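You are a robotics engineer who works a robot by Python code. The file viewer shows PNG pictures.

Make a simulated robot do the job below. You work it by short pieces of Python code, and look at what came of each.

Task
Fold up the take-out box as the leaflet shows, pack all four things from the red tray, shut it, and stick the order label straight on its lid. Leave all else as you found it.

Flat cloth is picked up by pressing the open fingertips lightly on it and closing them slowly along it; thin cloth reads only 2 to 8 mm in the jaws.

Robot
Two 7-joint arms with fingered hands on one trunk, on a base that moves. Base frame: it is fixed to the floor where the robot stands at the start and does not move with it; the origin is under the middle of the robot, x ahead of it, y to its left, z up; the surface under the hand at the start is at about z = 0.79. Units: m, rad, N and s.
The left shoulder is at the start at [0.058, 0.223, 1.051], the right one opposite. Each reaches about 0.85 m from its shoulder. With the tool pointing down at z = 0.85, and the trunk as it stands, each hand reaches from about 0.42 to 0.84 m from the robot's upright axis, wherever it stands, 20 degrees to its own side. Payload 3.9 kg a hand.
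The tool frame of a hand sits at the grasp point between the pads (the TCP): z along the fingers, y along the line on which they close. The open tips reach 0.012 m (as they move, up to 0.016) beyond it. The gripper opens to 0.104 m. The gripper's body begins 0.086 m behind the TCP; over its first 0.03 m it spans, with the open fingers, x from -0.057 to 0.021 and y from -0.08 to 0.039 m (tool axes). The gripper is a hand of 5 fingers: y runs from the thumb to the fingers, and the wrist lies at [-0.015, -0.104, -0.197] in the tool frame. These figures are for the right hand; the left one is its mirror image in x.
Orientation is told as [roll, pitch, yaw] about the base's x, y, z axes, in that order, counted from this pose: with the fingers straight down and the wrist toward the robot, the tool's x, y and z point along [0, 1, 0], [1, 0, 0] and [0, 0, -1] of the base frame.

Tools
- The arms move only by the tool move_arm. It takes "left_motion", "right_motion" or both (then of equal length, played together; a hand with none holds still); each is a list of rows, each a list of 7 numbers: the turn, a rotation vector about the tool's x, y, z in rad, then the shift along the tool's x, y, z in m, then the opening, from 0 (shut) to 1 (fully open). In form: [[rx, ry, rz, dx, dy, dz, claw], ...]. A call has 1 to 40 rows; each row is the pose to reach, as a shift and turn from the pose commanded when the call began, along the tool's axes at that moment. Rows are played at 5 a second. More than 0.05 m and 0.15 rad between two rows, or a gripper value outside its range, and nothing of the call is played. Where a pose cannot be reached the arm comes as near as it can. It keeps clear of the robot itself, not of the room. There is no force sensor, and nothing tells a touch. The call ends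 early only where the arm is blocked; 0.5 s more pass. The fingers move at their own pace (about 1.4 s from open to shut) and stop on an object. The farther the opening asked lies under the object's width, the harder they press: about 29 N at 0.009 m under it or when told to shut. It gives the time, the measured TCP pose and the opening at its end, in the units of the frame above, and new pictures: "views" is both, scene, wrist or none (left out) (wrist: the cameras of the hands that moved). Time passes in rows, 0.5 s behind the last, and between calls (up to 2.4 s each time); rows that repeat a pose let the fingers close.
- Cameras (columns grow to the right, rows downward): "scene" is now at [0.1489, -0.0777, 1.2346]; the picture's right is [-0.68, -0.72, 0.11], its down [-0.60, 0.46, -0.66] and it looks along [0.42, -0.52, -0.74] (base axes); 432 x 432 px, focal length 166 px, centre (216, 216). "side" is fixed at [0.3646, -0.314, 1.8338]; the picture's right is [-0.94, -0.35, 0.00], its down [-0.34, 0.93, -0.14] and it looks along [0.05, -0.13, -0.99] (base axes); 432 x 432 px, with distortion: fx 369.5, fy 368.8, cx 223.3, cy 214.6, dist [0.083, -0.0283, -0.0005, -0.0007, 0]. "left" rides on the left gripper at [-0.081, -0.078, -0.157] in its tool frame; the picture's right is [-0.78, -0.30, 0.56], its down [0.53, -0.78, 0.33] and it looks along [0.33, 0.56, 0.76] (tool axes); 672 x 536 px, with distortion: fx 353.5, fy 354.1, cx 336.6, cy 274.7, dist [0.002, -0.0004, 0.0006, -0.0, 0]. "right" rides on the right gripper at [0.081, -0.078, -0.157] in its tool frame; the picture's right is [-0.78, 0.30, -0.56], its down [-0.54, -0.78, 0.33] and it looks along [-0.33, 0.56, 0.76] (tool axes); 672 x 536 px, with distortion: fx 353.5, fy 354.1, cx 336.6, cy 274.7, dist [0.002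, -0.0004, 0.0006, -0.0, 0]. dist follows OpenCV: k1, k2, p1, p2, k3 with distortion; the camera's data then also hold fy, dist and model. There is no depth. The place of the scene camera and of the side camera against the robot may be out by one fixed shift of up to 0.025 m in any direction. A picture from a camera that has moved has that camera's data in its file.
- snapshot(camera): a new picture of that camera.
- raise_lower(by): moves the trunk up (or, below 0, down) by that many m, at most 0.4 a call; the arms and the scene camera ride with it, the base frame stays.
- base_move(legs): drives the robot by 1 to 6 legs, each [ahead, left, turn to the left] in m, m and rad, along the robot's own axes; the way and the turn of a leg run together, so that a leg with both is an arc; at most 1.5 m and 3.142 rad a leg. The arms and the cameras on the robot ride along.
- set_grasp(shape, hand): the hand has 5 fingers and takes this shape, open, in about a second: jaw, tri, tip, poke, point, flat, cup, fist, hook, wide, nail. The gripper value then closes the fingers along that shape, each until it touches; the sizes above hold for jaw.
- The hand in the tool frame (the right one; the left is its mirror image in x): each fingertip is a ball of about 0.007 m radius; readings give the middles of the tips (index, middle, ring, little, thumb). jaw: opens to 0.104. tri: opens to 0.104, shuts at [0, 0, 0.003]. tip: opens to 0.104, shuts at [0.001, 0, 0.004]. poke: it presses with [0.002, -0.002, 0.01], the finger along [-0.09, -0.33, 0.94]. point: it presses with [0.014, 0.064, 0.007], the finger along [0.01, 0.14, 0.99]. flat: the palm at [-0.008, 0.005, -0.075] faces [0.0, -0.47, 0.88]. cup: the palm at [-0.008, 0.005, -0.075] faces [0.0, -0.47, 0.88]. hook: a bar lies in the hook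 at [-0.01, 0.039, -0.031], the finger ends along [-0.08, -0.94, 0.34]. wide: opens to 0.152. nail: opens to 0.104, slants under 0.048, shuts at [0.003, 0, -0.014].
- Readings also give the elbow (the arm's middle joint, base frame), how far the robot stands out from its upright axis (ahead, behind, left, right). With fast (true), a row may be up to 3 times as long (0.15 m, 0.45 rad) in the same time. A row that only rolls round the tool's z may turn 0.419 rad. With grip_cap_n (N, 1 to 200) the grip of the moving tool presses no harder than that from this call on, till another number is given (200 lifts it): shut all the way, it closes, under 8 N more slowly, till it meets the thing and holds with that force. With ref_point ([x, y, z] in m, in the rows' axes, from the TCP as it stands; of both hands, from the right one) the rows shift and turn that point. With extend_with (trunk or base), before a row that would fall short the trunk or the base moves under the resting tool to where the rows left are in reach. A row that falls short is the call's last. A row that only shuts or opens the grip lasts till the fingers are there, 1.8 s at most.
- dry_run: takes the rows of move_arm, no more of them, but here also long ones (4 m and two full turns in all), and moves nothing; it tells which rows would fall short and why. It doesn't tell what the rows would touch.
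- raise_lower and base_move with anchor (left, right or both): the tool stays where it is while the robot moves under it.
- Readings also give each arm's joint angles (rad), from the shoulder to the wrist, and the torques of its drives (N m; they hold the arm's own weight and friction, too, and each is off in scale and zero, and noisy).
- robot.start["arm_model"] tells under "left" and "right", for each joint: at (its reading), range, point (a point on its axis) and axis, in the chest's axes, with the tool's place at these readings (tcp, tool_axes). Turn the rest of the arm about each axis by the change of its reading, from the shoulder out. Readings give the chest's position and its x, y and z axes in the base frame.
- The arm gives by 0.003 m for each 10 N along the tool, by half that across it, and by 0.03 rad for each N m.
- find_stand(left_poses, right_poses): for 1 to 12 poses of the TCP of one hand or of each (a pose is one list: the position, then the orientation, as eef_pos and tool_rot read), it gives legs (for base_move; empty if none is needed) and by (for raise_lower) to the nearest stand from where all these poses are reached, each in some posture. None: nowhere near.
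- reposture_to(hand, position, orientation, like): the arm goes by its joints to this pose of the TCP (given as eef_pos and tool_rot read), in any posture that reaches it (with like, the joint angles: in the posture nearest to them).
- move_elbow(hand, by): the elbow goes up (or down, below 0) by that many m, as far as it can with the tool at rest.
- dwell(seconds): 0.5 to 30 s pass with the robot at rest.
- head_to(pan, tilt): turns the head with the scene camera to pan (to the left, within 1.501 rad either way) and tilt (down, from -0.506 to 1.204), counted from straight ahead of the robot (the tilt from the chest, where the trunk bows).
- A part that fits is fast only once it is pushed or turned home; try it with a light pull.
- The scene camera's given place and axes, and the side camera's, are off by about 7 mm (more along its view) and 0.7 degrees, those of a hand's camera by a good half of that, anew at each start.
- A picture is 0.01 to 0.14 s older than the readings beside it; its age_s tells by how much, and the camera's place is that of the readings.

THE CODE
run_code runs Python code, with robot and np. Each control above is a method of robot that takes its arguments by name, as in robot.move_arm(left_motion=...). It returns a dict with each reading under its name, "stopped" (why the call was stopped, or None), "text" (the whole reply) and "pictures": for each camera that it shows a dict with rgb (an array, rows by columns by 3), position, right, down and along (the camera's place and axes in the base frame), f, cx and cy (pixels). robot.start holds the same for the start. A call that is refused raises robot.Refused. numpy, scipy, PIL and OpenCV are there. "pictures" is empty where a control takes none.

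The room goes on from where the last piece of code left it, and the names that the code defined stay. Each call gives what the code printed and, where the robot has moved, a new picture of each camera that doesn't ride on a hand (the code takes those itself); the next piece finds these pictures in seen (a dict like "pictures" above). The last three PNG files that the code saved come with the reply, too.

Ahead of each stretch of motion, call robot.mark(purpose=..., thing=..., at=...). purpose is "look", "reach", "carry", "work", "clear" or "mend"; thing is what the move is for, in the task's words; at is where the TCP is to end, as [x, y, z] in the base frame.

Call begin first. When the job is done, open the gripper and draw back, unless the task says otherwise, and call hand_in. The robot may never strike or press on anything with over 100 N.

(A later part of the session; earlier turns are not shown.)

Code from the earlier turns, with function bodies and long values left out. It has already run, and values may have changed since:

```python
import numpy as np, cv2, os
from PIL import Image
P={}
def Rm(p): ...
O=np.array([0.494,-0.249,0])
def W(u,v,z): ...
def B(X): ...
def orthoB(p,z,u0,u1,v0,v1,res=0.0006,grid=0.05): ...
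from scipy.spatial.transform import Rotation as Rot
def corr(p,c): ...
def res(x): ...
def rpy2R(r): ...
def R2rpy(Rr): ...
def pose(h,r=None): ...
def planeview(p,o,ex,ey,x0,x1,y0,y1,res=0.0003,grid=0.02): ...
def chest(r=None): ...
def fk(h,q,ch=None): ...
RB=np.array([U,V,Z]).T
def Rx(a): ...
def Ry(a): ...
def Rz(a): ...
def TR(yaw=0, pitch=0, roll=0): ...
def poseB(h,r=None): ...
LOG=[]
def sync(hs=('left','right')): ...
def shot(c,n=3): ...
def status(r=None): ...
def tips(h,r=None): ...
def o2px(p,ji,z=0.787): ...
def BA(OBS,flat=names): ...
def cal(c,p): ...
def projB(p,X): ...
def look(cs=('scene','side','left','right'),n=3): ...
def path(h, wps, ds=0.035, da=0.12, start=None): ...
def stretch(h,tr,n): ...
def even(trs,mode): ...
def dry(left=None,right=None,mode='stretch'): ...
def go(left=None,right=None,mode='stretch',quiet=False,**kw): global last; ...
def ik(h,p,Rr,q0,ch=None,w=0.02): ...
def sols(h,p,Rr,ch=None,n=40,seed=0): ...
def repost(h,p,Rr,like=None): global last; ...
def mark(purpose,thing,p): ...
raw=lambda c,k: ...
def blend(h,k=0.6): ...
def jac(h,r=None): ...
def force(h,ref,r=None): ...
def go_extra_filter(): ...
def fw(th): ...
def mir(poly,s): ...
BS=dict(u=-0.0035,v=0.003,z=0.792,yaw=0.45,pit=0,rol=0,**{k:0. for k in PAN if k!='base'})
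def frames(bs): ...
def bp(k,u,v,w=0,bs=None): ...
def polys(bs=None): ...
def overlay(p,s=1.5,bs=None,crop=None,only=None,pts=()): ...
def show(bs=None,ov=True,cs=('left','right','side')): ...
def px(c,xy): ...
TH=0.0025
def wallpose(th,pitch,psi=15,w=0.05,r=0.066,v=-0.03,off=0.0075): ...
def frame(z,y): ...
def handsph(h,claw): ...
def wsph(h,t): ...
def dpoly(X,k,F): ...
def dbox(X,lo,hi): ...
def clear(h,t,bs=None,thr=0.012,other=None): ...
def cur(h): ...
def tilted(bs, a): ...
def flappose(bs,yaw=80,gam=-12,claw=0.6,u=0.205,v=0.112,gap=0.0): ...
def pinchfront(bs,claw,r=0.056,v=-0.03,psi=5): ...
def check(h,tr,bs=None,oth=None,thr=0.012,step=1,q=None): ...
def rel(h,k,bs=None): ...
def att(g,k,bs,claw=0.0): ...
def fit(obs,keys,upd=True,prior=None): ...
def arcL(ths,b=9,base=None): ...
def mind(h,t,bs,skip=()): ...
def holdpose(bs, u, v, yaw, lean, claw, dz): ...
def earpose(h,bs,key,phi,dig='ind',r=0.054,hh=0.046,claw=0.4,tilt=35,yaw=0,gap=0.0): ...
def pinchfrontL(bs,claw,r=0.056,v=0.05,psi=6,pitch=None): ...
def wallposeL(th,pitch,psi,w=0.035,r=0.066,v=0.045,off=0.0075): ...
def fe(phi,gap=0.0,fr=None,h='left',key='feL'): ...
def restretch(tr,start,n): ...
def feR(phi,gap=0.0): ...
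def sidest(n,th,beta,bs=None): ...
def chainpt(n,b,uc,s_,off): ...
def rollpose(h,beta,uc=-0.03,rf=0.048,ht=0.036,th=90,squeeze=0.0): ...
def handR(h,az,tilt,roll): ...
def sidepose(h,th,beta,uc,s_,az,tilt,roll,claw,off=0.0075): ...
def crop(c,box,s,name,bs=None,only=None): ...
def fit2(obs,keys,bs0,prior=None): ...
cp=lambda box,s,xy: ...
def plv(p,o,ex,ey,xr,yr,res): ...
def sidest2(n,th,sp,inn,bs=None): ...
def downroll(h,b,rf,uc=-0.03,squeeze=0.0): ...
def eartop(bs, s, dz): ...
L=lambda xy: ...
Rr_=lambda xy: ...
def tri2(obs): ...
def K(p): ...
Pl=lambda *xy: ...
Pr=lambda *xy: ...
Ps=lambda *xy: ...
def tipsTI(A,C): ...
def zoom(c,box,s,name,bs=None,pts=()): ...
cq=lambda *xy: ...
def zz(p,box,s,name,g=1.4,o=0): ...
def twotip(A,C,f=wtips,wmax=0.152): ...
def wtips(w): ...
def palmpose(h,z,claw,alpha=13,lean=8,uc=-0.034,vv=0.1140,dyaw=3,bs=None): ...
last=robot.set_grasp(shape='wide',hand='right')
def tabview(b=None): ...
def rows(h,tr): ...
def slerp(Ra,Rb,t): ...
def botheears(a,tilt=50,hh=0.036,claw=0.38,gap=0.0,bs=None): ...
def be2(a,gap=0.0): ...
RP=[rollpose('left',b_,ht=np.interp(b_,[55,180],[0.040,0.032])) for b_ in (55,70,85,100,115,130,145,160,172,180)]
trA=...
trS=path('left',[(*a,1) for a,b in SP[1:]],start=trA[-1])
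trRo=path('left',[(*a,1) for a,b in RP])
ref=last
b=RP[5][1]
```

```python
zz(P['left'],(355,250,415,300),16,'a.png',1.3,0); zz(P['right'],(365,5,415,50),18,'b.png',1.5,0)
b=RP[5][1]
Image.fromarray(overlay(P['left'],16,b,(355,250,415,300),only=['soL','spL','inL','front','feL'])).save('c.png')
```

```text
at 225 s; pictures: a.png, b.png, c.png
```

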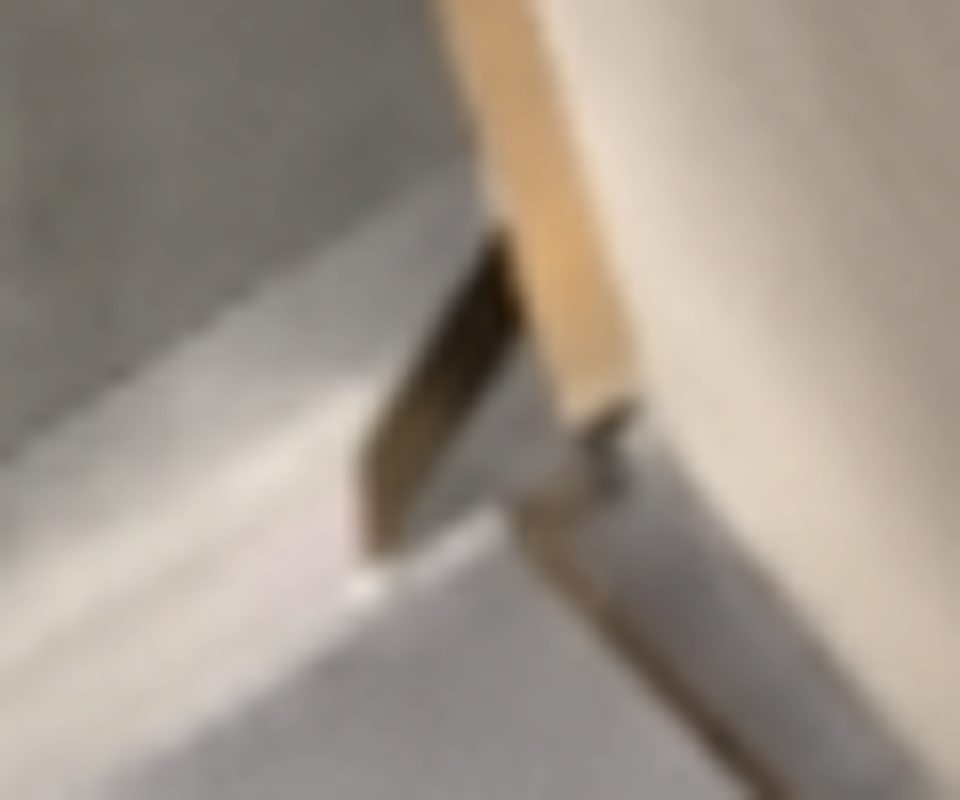

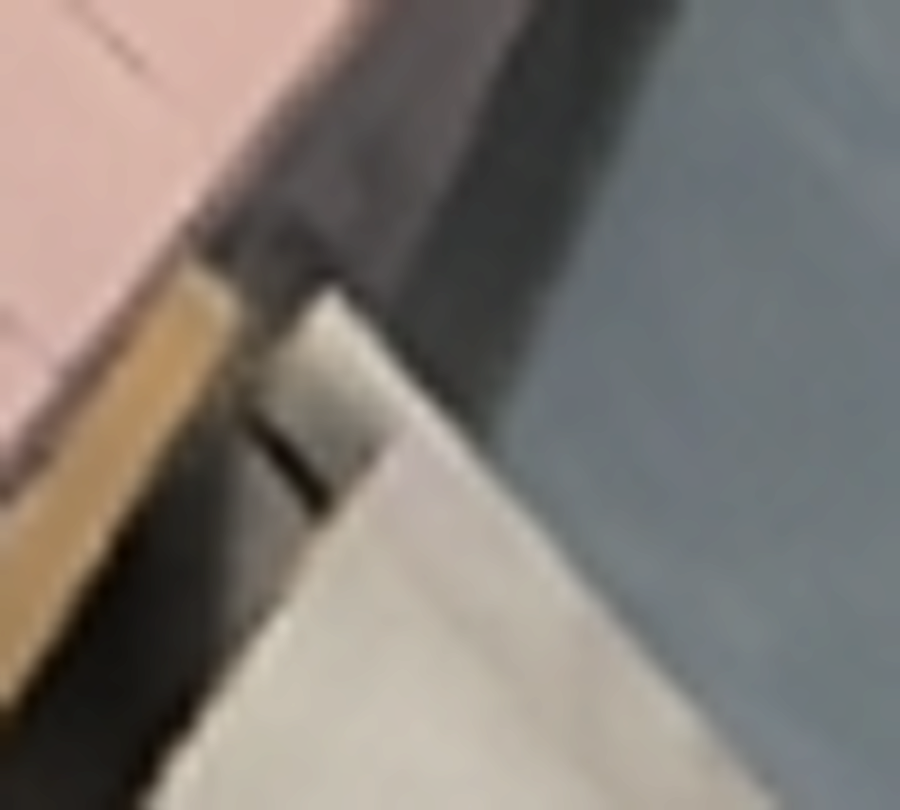

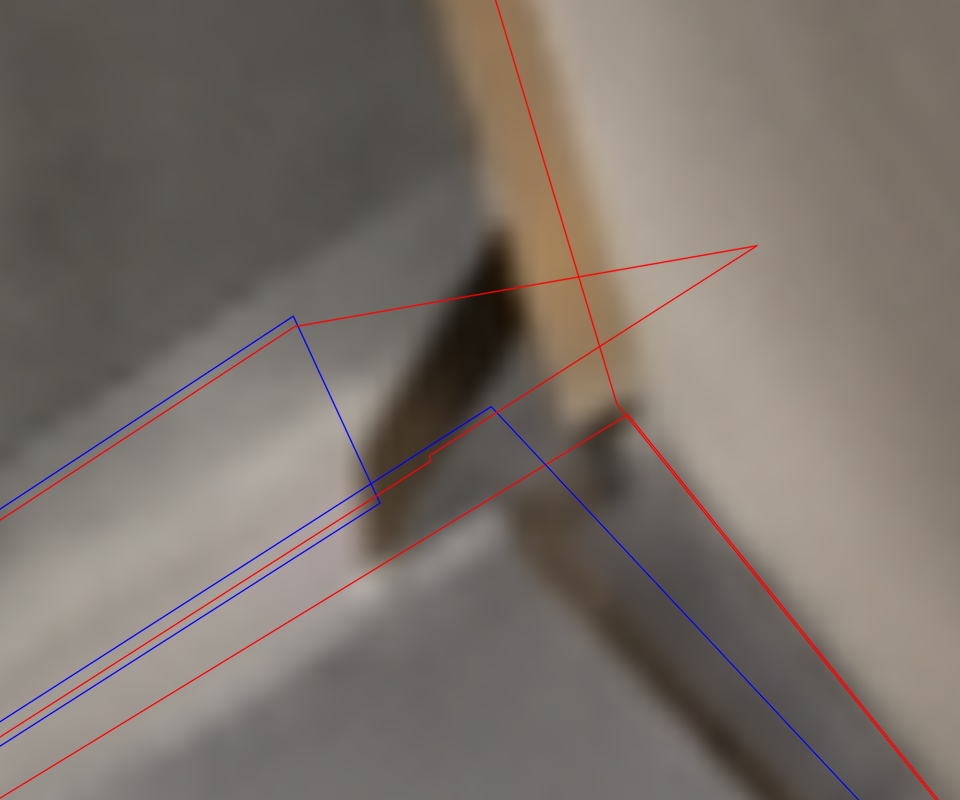

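```python
for sp in (65,75,85,95):
    b=sidest2('L',90,sp,130-sp); a_=projB(P['left'],bp('spL',-0.0715,0.1965,-TH/2,b))[0]; c_=projB(P['left'],bp('spL',-0.0715,0.2025,-TH/2,b))[0]; print(sp,np.round((c_-a_)*16))
kf=[(rollpose('left',145,rf=0.050,ht=0.033)[0],sidest2('L',90,88,57))]
for tot,rf in ((156,0.053),(166,0.056),(174,0.058),(180,0.059)):
    b=sidest2('L',90,88,tot-88); t=downroll('left',b,rf,uc=-0.018); kf.append((t,b))
for t,b in kf: print(np.round(t[0],3),np.round(t[1][:,2],2),round(t[2],2))
trD=path('left',[(*t,1) for t,b in kf]); print(len(trD))
check('left',[t for t,b in kf],[b for t,b in kf],cur('right'),0.006)
r=dry(trD)
```

```text
65 [ -87. -188.]
75 [ -66. -173.]
85 [ -45. -153.]
95 [ -21. -128.]
[-0.111  0.132  0.835] [-0.01 -0.25 -0.97] 0.36
[-0.099  0.134  0.831] [ 0. -0. -1.] 0.29
[-0.099  0.138  0.823] [ 0. -0. -1.] 0.22
[-0.099  0.142  0.819] [ 0. -0. -1.] 0.15
[-0.099  0.145  0.817] [ 0. -0. -1.] 0.09
6
  0 [-0.111  0.132  0.835]  feL:thT 5; soL:thT 1; inL:indT 0,midT 0,ringT 1
  1 [-0.099  0.134  0.831]  soL:thT 1,th2 5; inL:indT -1,midT -1,ringT 1
  2 [-0.099  0.138  0.823]  feL:thT 6; soL:thT 1; inL:indT -1,midT -1,ringT 0,litT 6
  3 [-0.099  0.142  0.819]  feL:thT 6; soL:thT 1; inL:indT -1,midT -1,ringT 0,litT 3
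  4 [-0.099  0.145  0.817]  beL:ringT 2,litT 4; feL:midT 1,indT 2,thT 6; soL:thT 1; inL:indT -1,midT -1,ringT 0,litT 2
  q end [ 0.82  0.62 -0.8   1.62 -1.69  1.38  2.21]
6 rows: every row is in reach
left fingertips at the last pose, as now bent (base frame): [[0.431, -0.109, 0.812], [0.447, -0.115, 0.812], [0.463, -0.118, 0.815], [0.477, -0.125, 0.828], [0.46, -0.051, 0.813]]
at 225 s; pictures: scene, side
```

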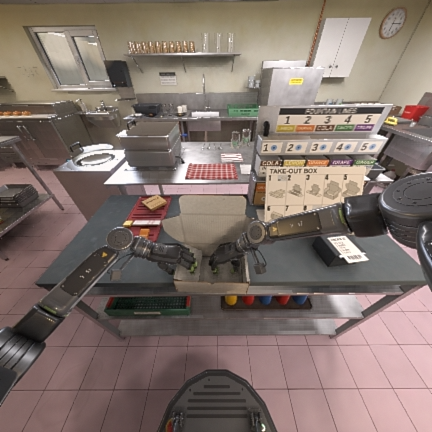

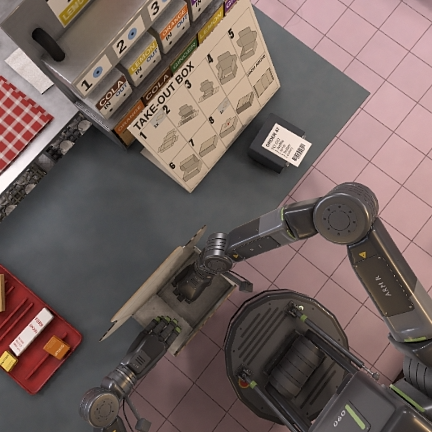

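```python
kf=[(rollpose('left',145,rf=0.050,ht=0.033,uc=-0.029)[0],sidest2('L',90,88,57))]
for tot,rf in ((156,0.052),(166,0.054),(174,0.056),(180,0.057)):
    b=sidest2('L',90,88,tot-88); t=downroll('left',b,rf,uc=-0.026); kf.append((t,b))
trD=path('left',[(*t,1) for t,b in kf])
mark('work','take-out box left inner wall',trD[-1][0])
go(trD)
print(np.round(tips('left'),4), force('left',ref)); print(last['left_fingertips'])
def tabviewL(b=None):
    zz(P['right'],(360,5,420,55),16,'a.png',1.5,0); zz(P['right'],(305,100,385,180),12,'b.png',2.6,25)
    Image.fromarray(overlay(P['right'],3,b or BS,(270,0,570,260))).save('c.png')
look(n=1); look(n=3); tabviewL(sidest2('L',90,90,90))
```

```text
t 226.4 stopped None
left pos [-0.108   0.1416  0.8191] err [-1.5 -3.3  0.6] rot err [-0.5 -0.4  0.3] w 0.0315 elbow [-0.33  0.43  0.97] 
    q [0.806, 0.646, -0.815, 1.665, -1.681, 1.356, 2.238] tau [11.78, 4.59, 4.78, 2.91, -0.6, 0.05, -0.22]
right pos [-0.0869 -0.0155  0.8051] err [-0.2  2.3  6.6] rot err [ 0.3 -0.1  0.1] w 0.0472 elbow [-0.22 -0.32  1.19] 
    q [1.787, 0.4, -2.325, 1.578, -0.63, 0.38, 2.012] tau [11.9, -1.08, 0.73, -0.76, -0.58, -0.18, -0.17]
[[-0.1149  0.119   0.8144]
 [-0.0977  0.1168  0.8171]
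 [-0.0809  0.1103  0.8197]
 [-0.0653  0.1194  0.832 ]
 [-0.1075  0.1581  0.8175]] [ 3.7  5.8 -0.8]
[[-0.0062, 0.0227, 0.0048], [0.0111, 0.0244, 0.0023], [0.0281, 0.0304, -0.0002], [0.0435, 0.0209, -0.0124], [0.0, -0.0166, 0.0015]]
at 226 s; pictures: scene, side, a.png, b.png, c.png
```

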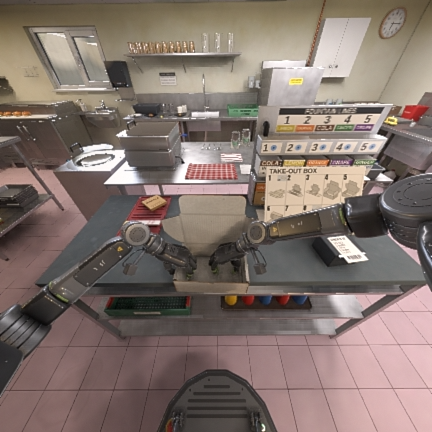

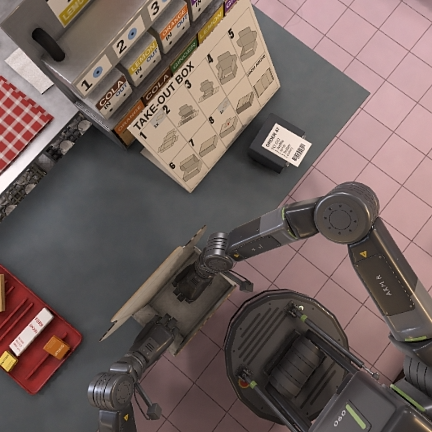

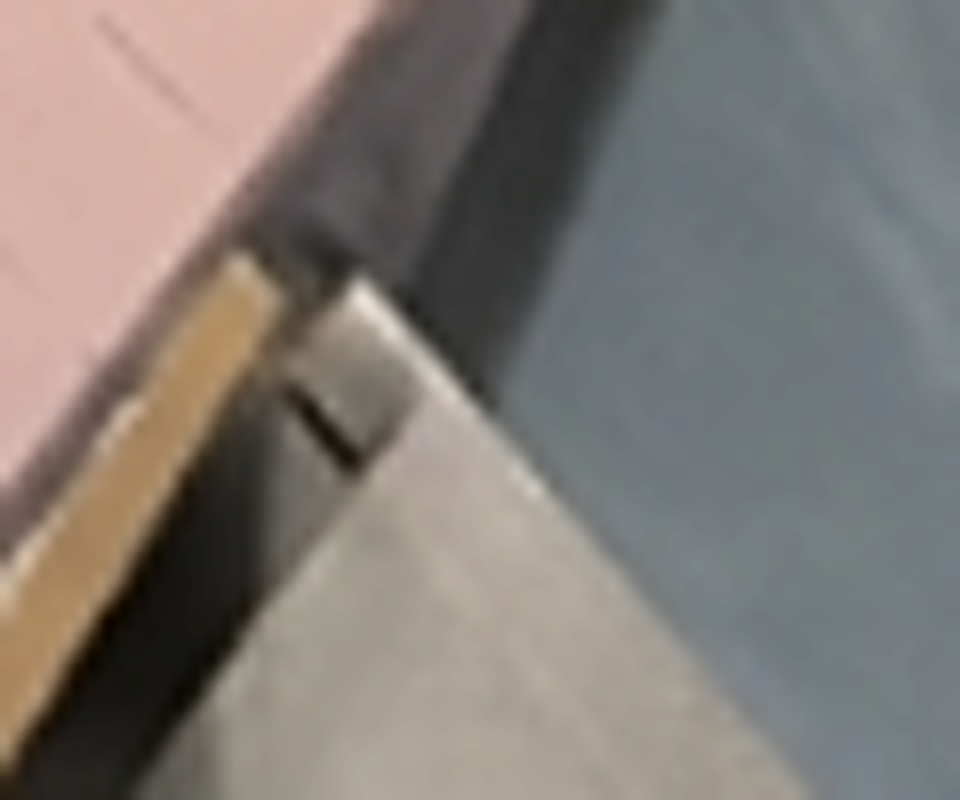

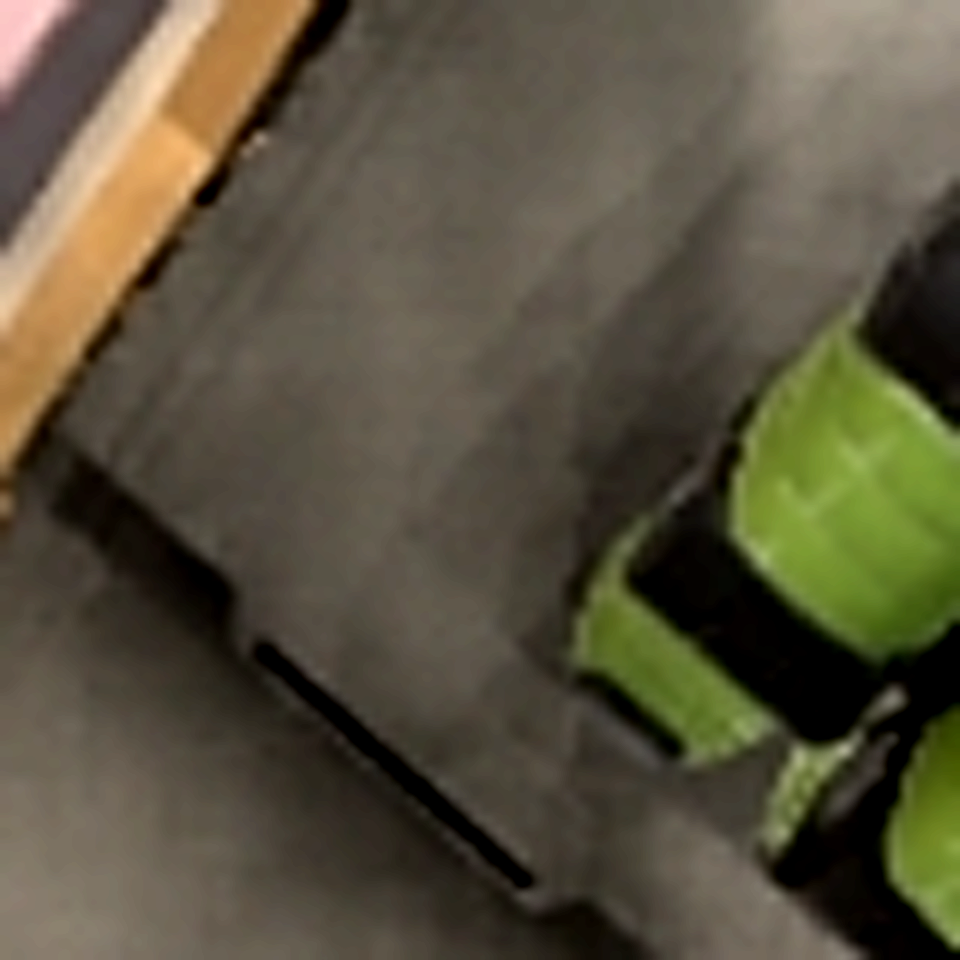

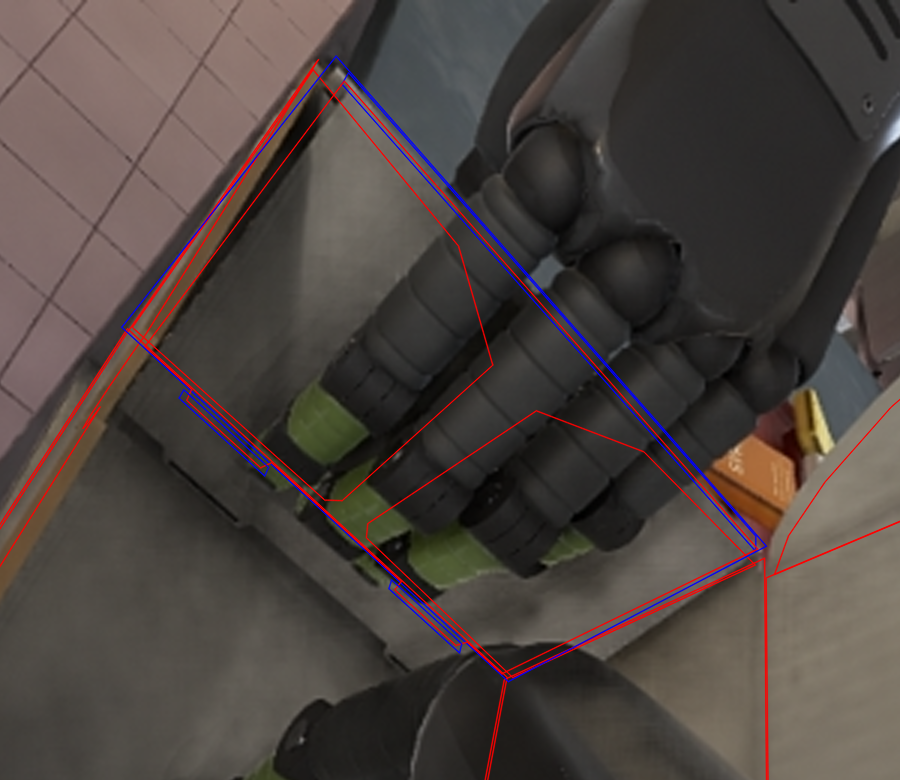

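```python
p,Rr,c=cur('left')
tr=[(p+[0,-0.001,0.001],Rr,0.0),(p+[0,-0.001,0.002],Rr,0.0),(p+[0,-0.001,0.002],Rr,0.0)]
mark('work','take-out box left inner wall',tr[-1][0])
go(tr)
print(np.round(tips('left'),4), force('left',ref)); print(last['left_fingertips'])
look(n=1); look(n=3); tabviewL(sidest2('L',90,90,90))
```

```text
t 227.6 stopped None
left pos [-0.1078  0.1422  0.8196] err [-1.3 -1.7 -0.9] rot err [-0.4 -0.3  0.2] w 0.0272 elbow [-0.33  0.43  0.97] 
    q [0.808, 0.646, -0.815, 1.667, -1.682, 1.358, 2.239] tau [13.35, 4.21, 5.59, 4.19, -0.04, -0.15, -0.12]
right pos [-0.0868 -0.0147  0.8053] err [-0.1  3.   6.8] rot err [ 0.3 -0.1 -0.1] w 0.0465 elbow [-0.22 -0.32  1.19] 
    q [1.789, 0.398, -2.325, 1.58, -0.628, 0.377, 2.016] tau [11.15, -0.07, 0.97, -1.2, -0.61, 0.08, -0.25]
[[-0.1143  0.1215  0.8155]
 [-0.0978  0.1194  0.8161]
 [-0.0823  0.1164  0.8196]
 [-0.0657  0.1228  0.8322]
 [-0.1083  0.1569  0.8181]] [2.8 5.2 3.4]
[[-0.0058, 0.0208, 0.0042], [0.0108, 0.0224, 0.0037], [0.0264, 0.0249, 0.0003], [0.0428, 0.018, -0.0122], [-0.001, -0.0147, 0.0014]]
at 228 s; pictures: scene, side, a.png, b.png, c.png
```

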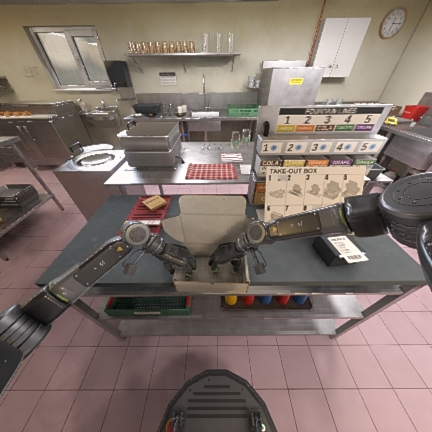

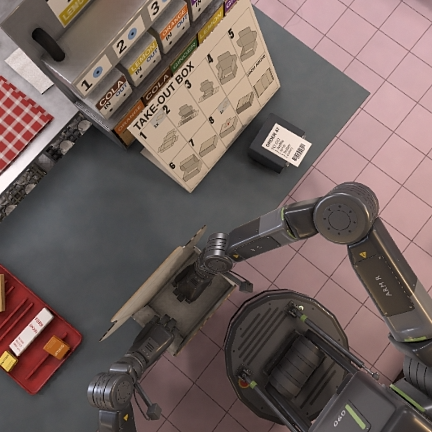

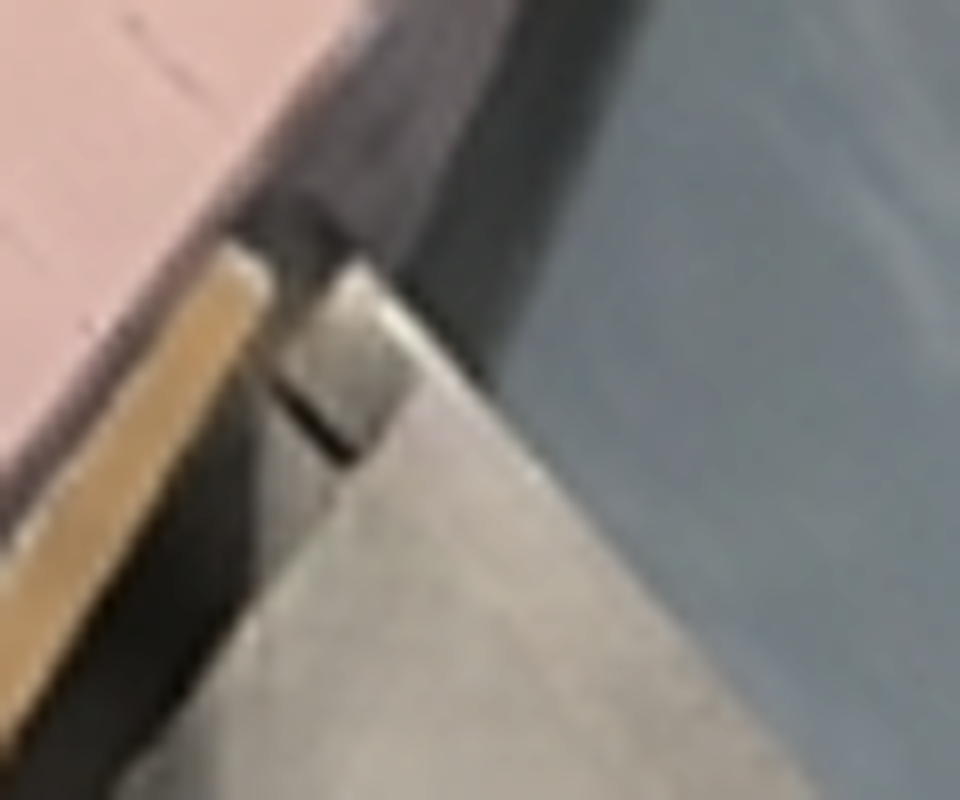

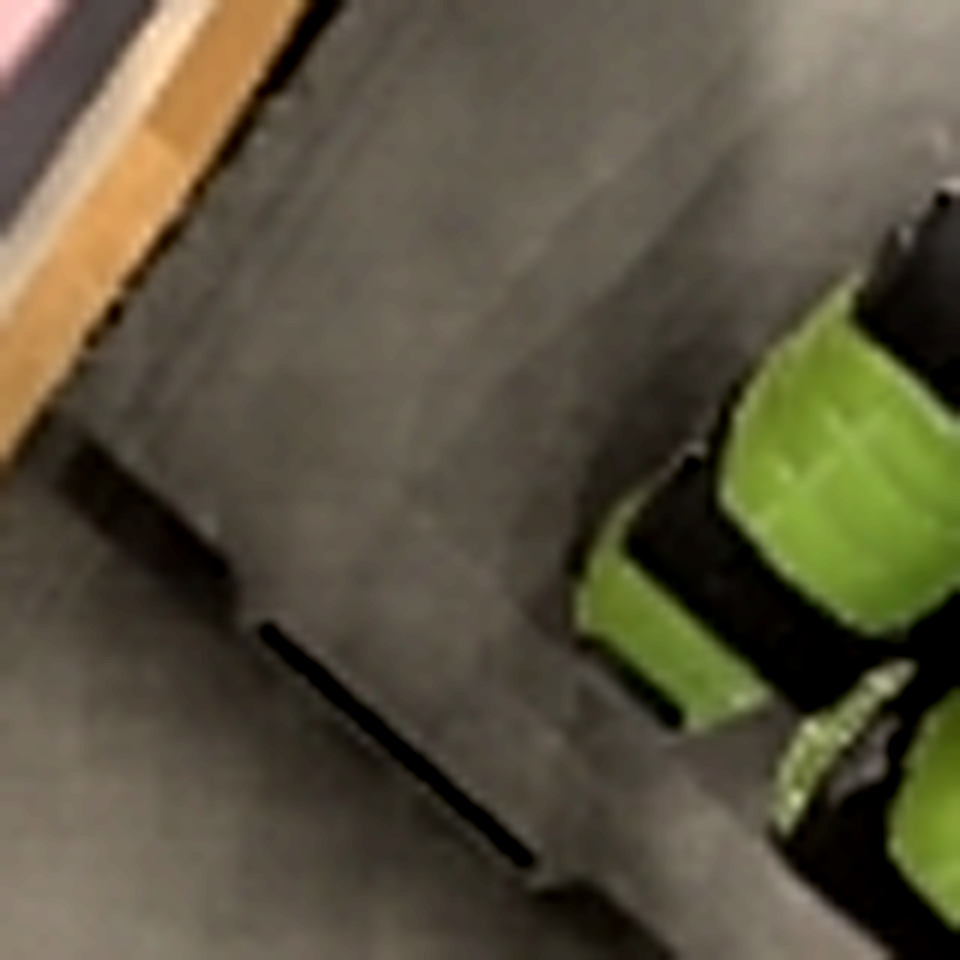

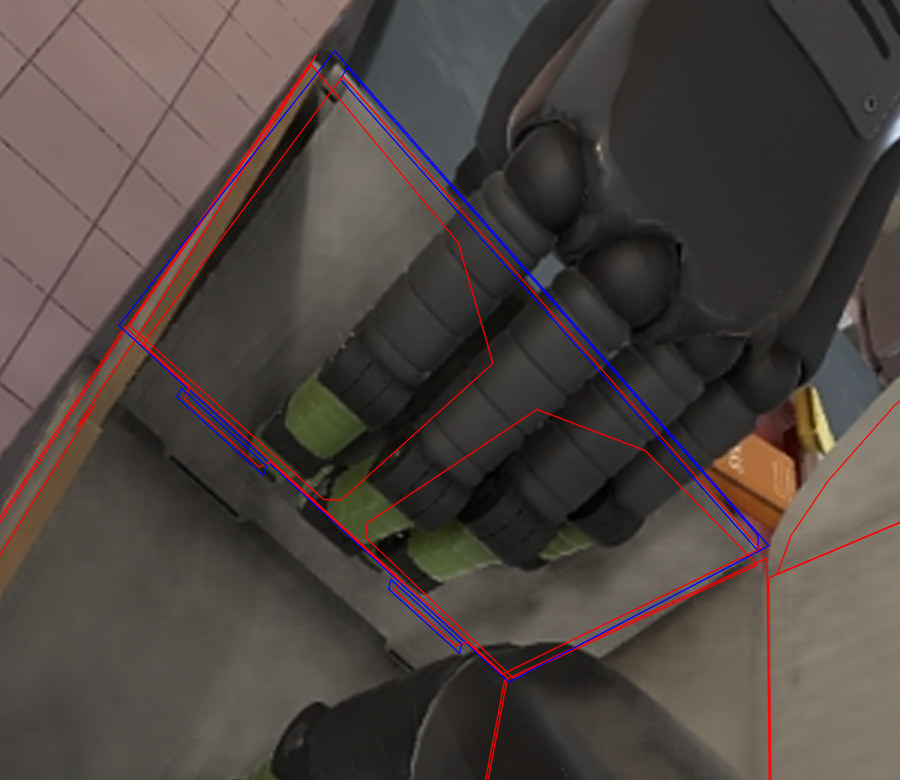

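```python
p,Rr,c=cur('left'); Th=np.array([-0.1083,0.1569,0.8181])
ax=Rz(BS['yaw'])@np.array([1.,0,0])
def rotabout(t,pt,axis,deg,shift=(0,0,0)):
    Q=Rot.from_rotvec(np.array(axis)*np.radians(deg)).as_matrix(); return (pt+Q@(t[0]-pt)+np.array(shift),Q@t[1],t[2])
tr=[rotabout((p,Rr,0.0),Th,ax,-a,(0,0.0003*i,0)) for i,a in enumerate((3,6,8,9))]
print([np.round(t[1][:,1],2) for t in tr])
mark('work','take-out box left inner wall',tr[-1][0])
go(tr)
print(np.round(tips('left'),4), force('left',ref)); print(last['left_fingertips'])
look(n=1); look(n=3); tabviewL(sidest2('L',90,90,90))
```

```text
[array([-0.04, -1.  ,  0.05]), array([-0.04, -0.99,  0.1 ]), array([-0.04, -0.99,  0.14]), array([-0.04, -0.99,  0.16])]
t 228.9 stopped None
left pos [-0.1073  0.1469  0.8186] err [-0.8  1.6 -3.9] rot err [-0.  -0.4 -0.1] w 0.015 elbow [-0.34  0.44  0.96] 
    q [0.737, 0.672, -0.737, 1.623, -1.546, 1.309, 2.1] tau [15.4, 0.45, 6.59, 6.01, 1.52, -1.44, -0.03]
right pos [-0.0866 -0.0145  0.8052] err [0.1 3.2 6.7] rot err [ 0.2 -0.1  0. ] w 0.0468 elbow [-0.22 -0.32  1.19] 
    q [1.789, 0.4, -2.325, 1.578, -0.63, 0.379, 2.014] tau [10.94, -1.77, 1.36, -0.86, -0.46, -0.12, -0.16]
[[-0.114   0.1348  0.8181]
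 [-0.0965  0.1349  0.8185]
 [-0.081   0.1306  0.8211]
 [-0.0658  0.133   0.8329]
 [-0.1077  0.1536  0.8174]] [ 3.6 -1.3  7.5]
[[-0.0062, 0.0121, 0.0024], [0.0113, 0.0114, 0.002], [0.0269, 0.0155, 0.0001], [0.0421, 0.0143, -0.0119], [-0.0007, -0.0068, 0.0001]]
at 229 s; pictures: scene, side, a.png, b.png, c.png
```

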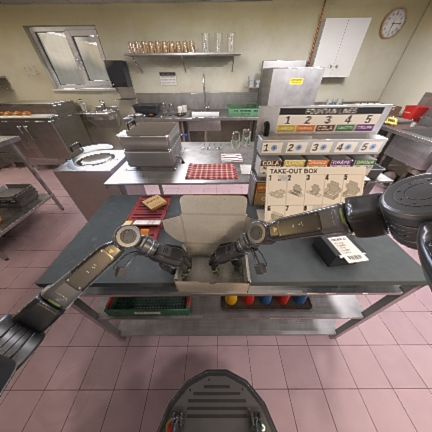

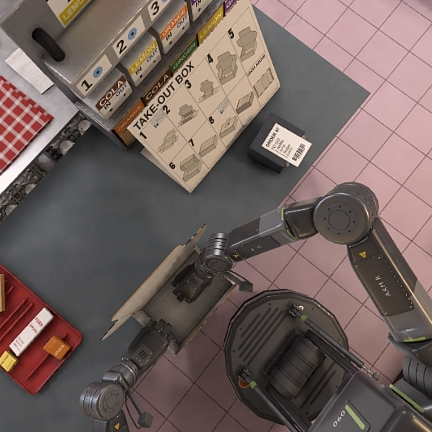

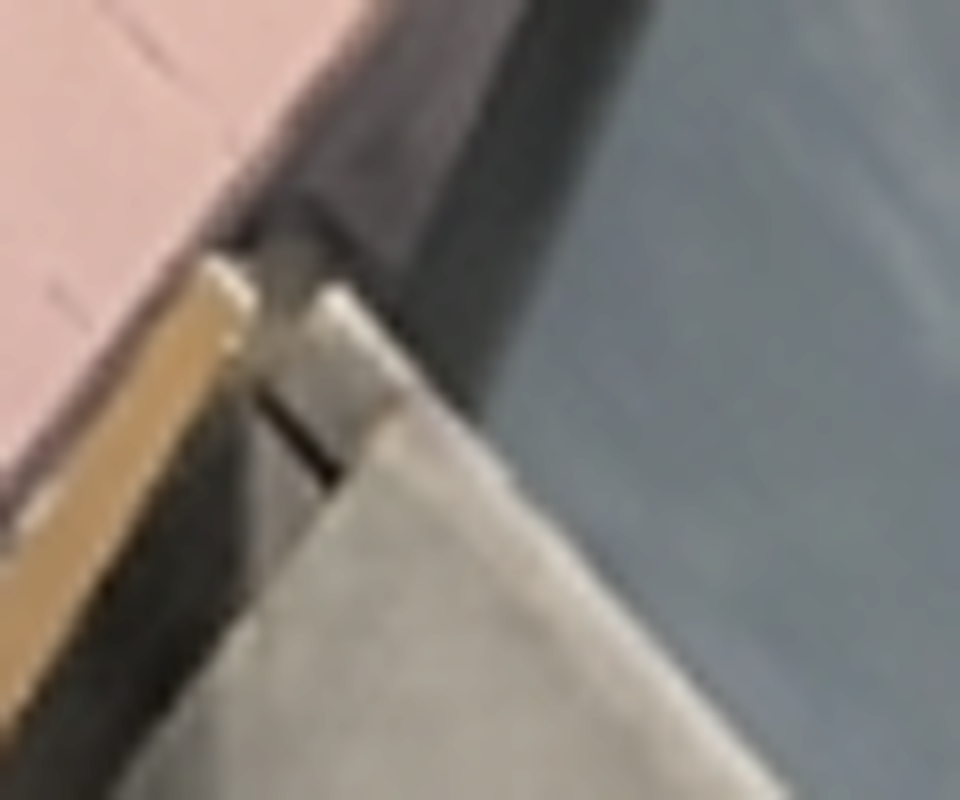

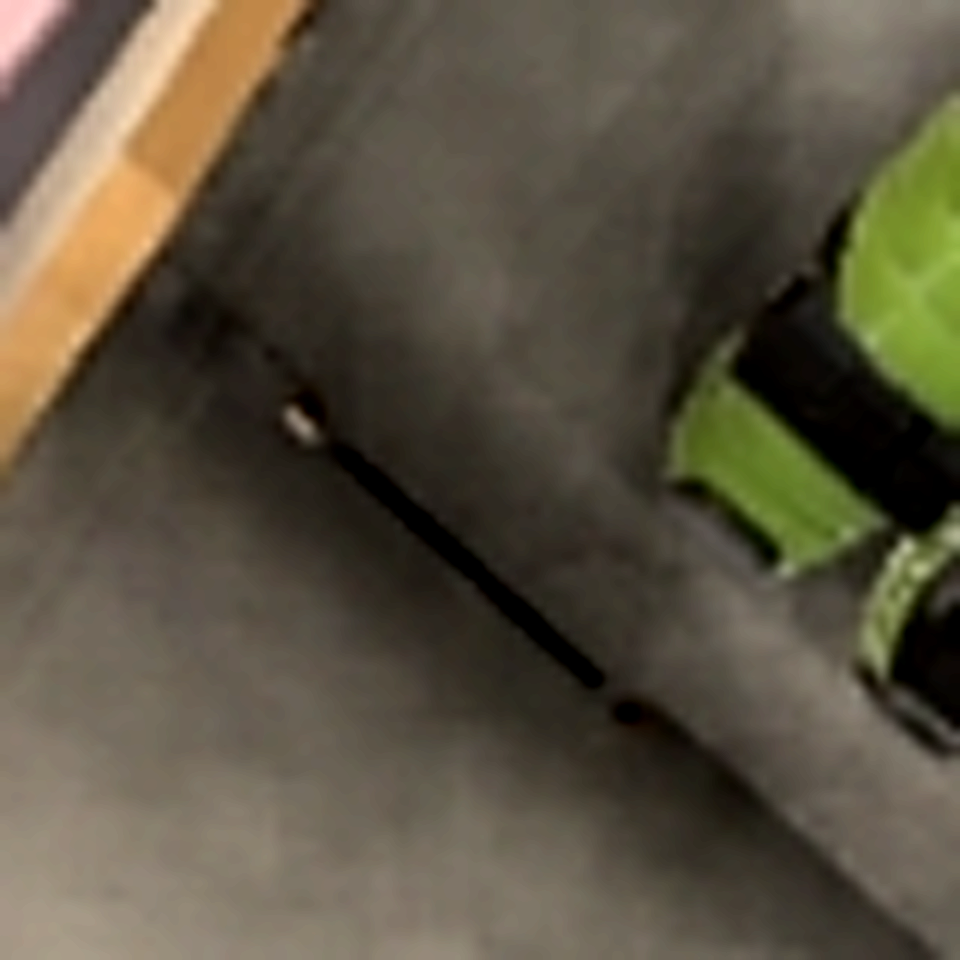

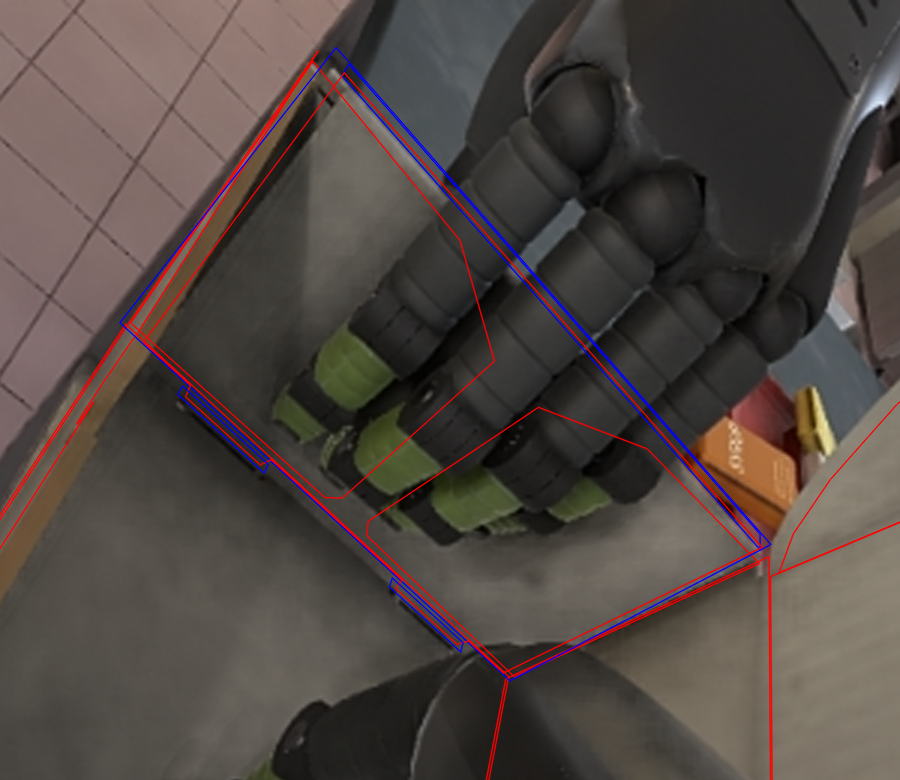

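```python
P_a=dict(P)
p,Rr,c=cur('left'); Th=np.array([-0.1077,0.1536,0.8174])
tr=[rotabout((p+[0,0.0008,-dz],Rr,0.0),Th,ax,a) for a,dz in ((4,0.002),(8,0.003),(11,0.0035))]
mark('work','take-out box left inner wall',tr[-1][0])
go(tr)
print(np.round(tips('left'),4), force('left',ref)); print(last['left_fingertips'])
look(n=1); look(n=3); tabviewL(sidest2('L',90,90,90))
```

```text
t 230.1 stopped None
left pos [-0.1059  0.1459  0.82  ] err [ 0.7 -0.   2.4] rot err [-0.6 -0.5 -0.1] w 0.0108 elbow [-0.32  0.43  0.97] 
    q [0.826, 0.646, -0.833, 1.665, -1.7, 1.374, 2.25] tau [11.8, 1.57, 4.35, 3.91, -0.01, -1.25, -0.13]
right pos [-0.0866 -0.0169  0.8055] err [0.1 0.9 7. ] rot err [-0.  -0.3  0. ] w 0.0468 elbow [-0.22 -0.32  1.19] 
    q [1.789, 0.398, -2.328, 1.576, -0.632, 0.379, 2.014] tau [11.47, -1.62, 1.55, -0.24, -0.25, 0.11, -0.11]
[[-0.1123  0.1357  0.816 ]
 [-0.0951  0.1342  0.8185]
 [-0.0786  0.1327  0.8215]
 [-0.0645  0.1324  0.833 ]
 [-0.1067  0.154   0.8193]] [ 5.8 -1.5 -2.2]
[[-0.006, 0.0106, 0.0037], [0.0112, 0.0113, 0.0013], [0.0278, 0.0121, -0.0016], [0.042, 0.0116, -0.0129], [-0.0011, -0.008, 0.0009]]
at 230 s; pictures: scene, side, a.png, b.png, c.png
```

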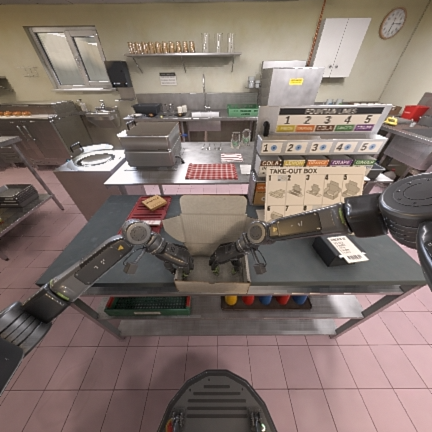

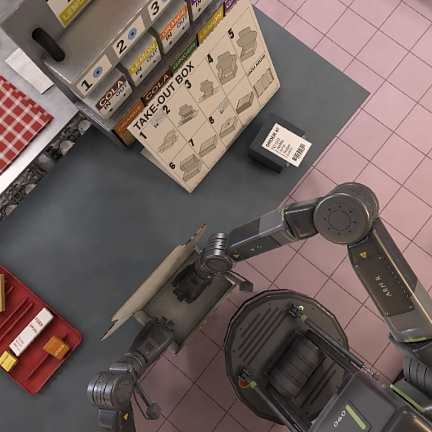

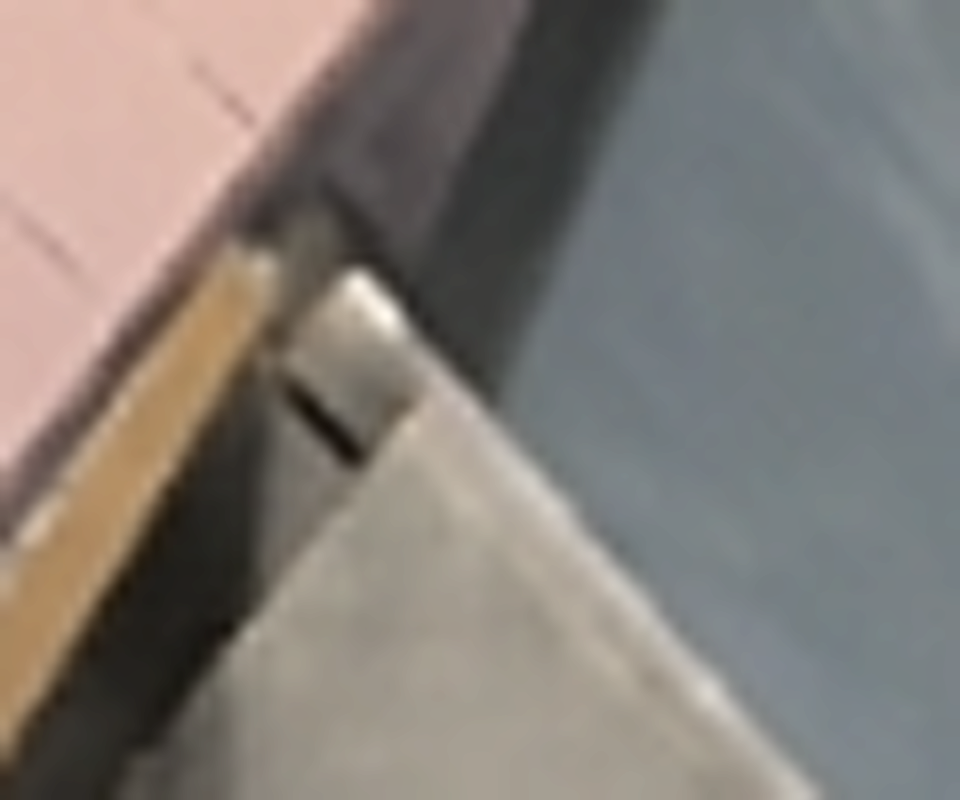

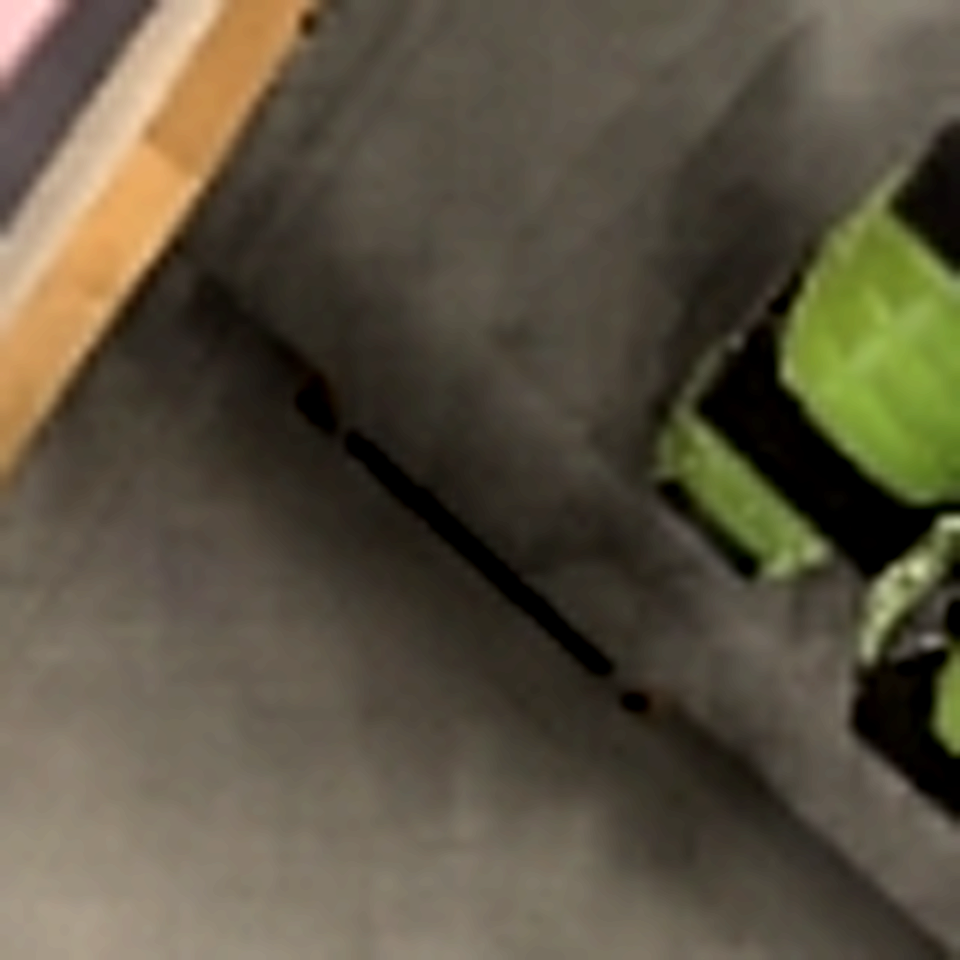

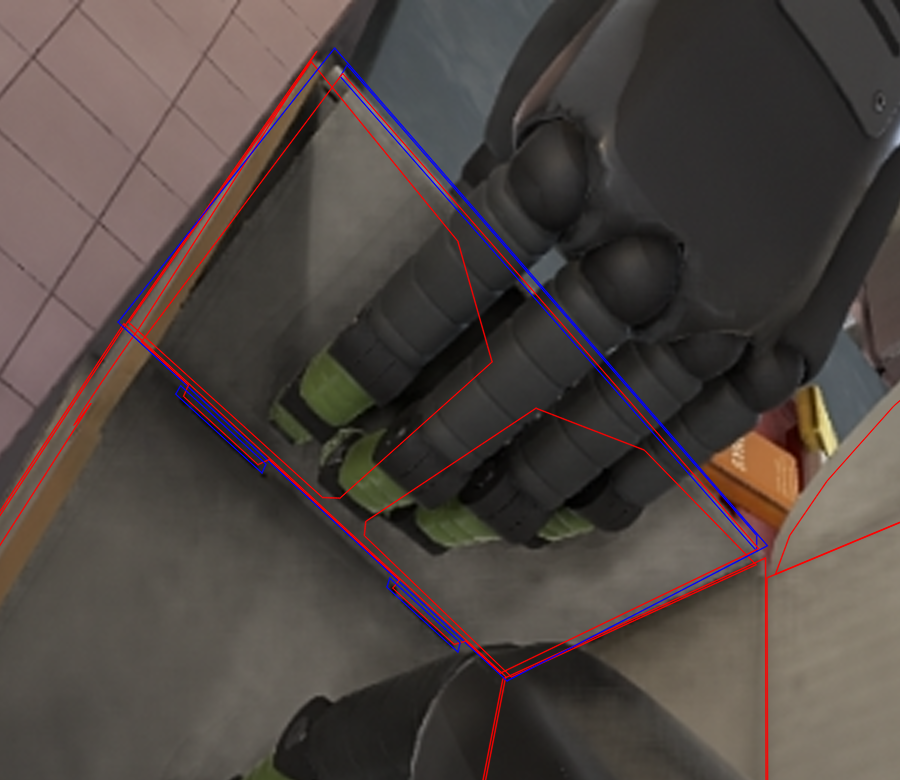

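```python
tp_=np.array([[0.11,0.34,0.81],[0.185,0.37,0.81],[0.36,0.37,0.81],[0.2,0.48,0.81]])
cands=[]
for i,(c,p) in enumerate(LOG):
    if c not in('left','right'): continue
    pc_=cal(c,p); cc=((O+tp_@RB.T)-pc_['position'])@Rm(pc_).T
    if (cc[:,2]<0.05).any(): continue
    uv=projB(pc_,tp_); ok=(uv[:,0]>5)&(uv[:,0]<667)&(uv[:,1]>5)&(uv[:,1]<531)
    if ok.sum()>=3: cands.append((i,c,int(ok.sum()),np.round(B(pc_['position']),2).tolist(),np.round(uv[1]).tolist()))
seenp=set()
for c in cands:
    k=(c[1],tuple(c[3]))
    if k not in seenp: print(c); seenp.add(k)
zoom('side',(0,240,110,410),7,'a.png'); zoom('scene',(105,185,185,250),12,'b.png')
```

```text
(2, 'left', 4, [-0.11, 0.1, 1.14], [304.0, 206.0])
(6, 'left', 4, [-0.12, -0.1, 1.14], [172.0, 344.0])
(10, 'left', 4, [-0.12, -0.1, 1.24], [221.0, 354.0])
(11, 'right', 3, [-0.39, -0.12, 0.93], [39.0, 153.0])
(15, 'right', 4, [-0.36, -0.02, 0.83], [74.0, 172.0])
(47, 'right', 4, [-0.37, 0.06, 0.88], [96.0, 70.0])
(55, 'right', 4, [-0.21, -0.05, 0.97], [471.0, 187.0])
(59, 'right', 4, [-0.21, -0.05, 0.94], [491.0, 174.0])
(82, 'left', 3, [-0.13, 0.32, 1.0], [102.0, 119.0])
(94, 'left', 4, [-0.29, -0.04, 0.98], [171.0, 221.0])
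(98, 'left', 4, [-0.26, -0.03, 0.98], [165.0, 247.0])
(99, 'right', 4, [-0.15, -0.09, 0.99], [556.0, 176.0])
(102, 'left', 4, [-0.27, -0.02, 0.98], [156.0, 267.0])
(103, 'right', 4, [-0.15, -0.09, 0.97], [565.0, 169.0])
(106, 'left', 3, [-0.14, 0.02, 1.02], [41.0, 202.0])
(119, 'right', 4, [-0.07, -0.23, 0.99], [95.0, 191.0])
(123, 'right', 4, [-0.28, -0.25, 0.99], [169.0, 118.0])
(127, 'right', 4, [-0.22, -0.16, 1.0], [183.0, 138.0])
(135, 'right', 4, [-0.35, -0.24, 0.84], [178.0, 353.0])
(139, 'right', 4, [-0.31, -0.23, 0.91], [173.0, 351.0])
(143, 'right', 4, [-0.17, -0.3, 0.88], [384.0, 344.0])
(147, 'right', 4, [-0.17, -0.27, 0.9], [368.0, 383.0])
(151, 'right', 4, [-0.17, -0.21, 0.96], [473.0, 263.0])
(155, 'right', 4, [-0.18, -0.16, 1.0], [556.0, 207.0])
(162, 'left', 4, [-0.15, 0.07, 1.05], [204.0, 218.0])
(163, 'right', 4, [-0.18, -0.14, 1.02], [549.0, 209.0])
(166, 'left', 4, [-0.15, 0.07, 1.03], [200.0, 212.0])
(175, 'right', 4, [-0.18, -0.15, 0.99], [571.0, 201.0])
(180, 'left', 4, [-0.15, 0.08, 1.04], [168.0, 194.0])
(181, 'right', 4, [-0.18, -0.14, 1.0], [559.0, 210.0])
(188, 'left', 4, [-0.17, 0.08, 1.03], [188.0, 209.0])
(189, 'right', 4, [-0.18, -0.15, 0.98], [570.0, 198.0])
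(200, 'left', 3, [-0.19, 0.07, 1.05], [103.0, 504.0])
(218, 'left', 4, [-0.17, 0.07, 1.06], [186.0, 256.0])
(220, 'left', 4, [-0.18, 0.07, 1.01], [186.0, 259.0])
(224, 'left', 4, [-0.17, 0.07, 1.01], [183.0, 255.0])
(233, 'right', 4, [-0.17, -0.18, 0.97], [542.0, 190.0])
(249, 'right', 3, [-0.15, -0.2, 0.97], [593.0, 242.0])
(257, 'right', 3, [-0.15, -0.19, 0.98], [588.0, 248.0])
(265, 'right', 4, [-0.16, -0.19, 0.98], [587.0, 247.0])
(274, 'right', 4, [-0.17, -0.18, 0.98], [542.0, 159.0])
(295, 'right', 4, [-0.16, -0.19, 0.97], [555.0, 164.0])
(305, 'right', 4, [-0.16, -0.19, 0.96], [546.0, 167.0])
(331, 'left', 3, [-0.16, 0.23, 1.0], [24.0, 131.0])
(332, 'right', 4, [-0.18, -0.09, 0.96], [554.0, 183.0])
(341, 'left', 3, [-0.16, 0.21, 1.0], [36.0, 126.0])
(349, 'left', 3, [-0.32, 0.28, 0.9], [239.0, 41.0])
at 230 s; pictures: a.png, b.png
```

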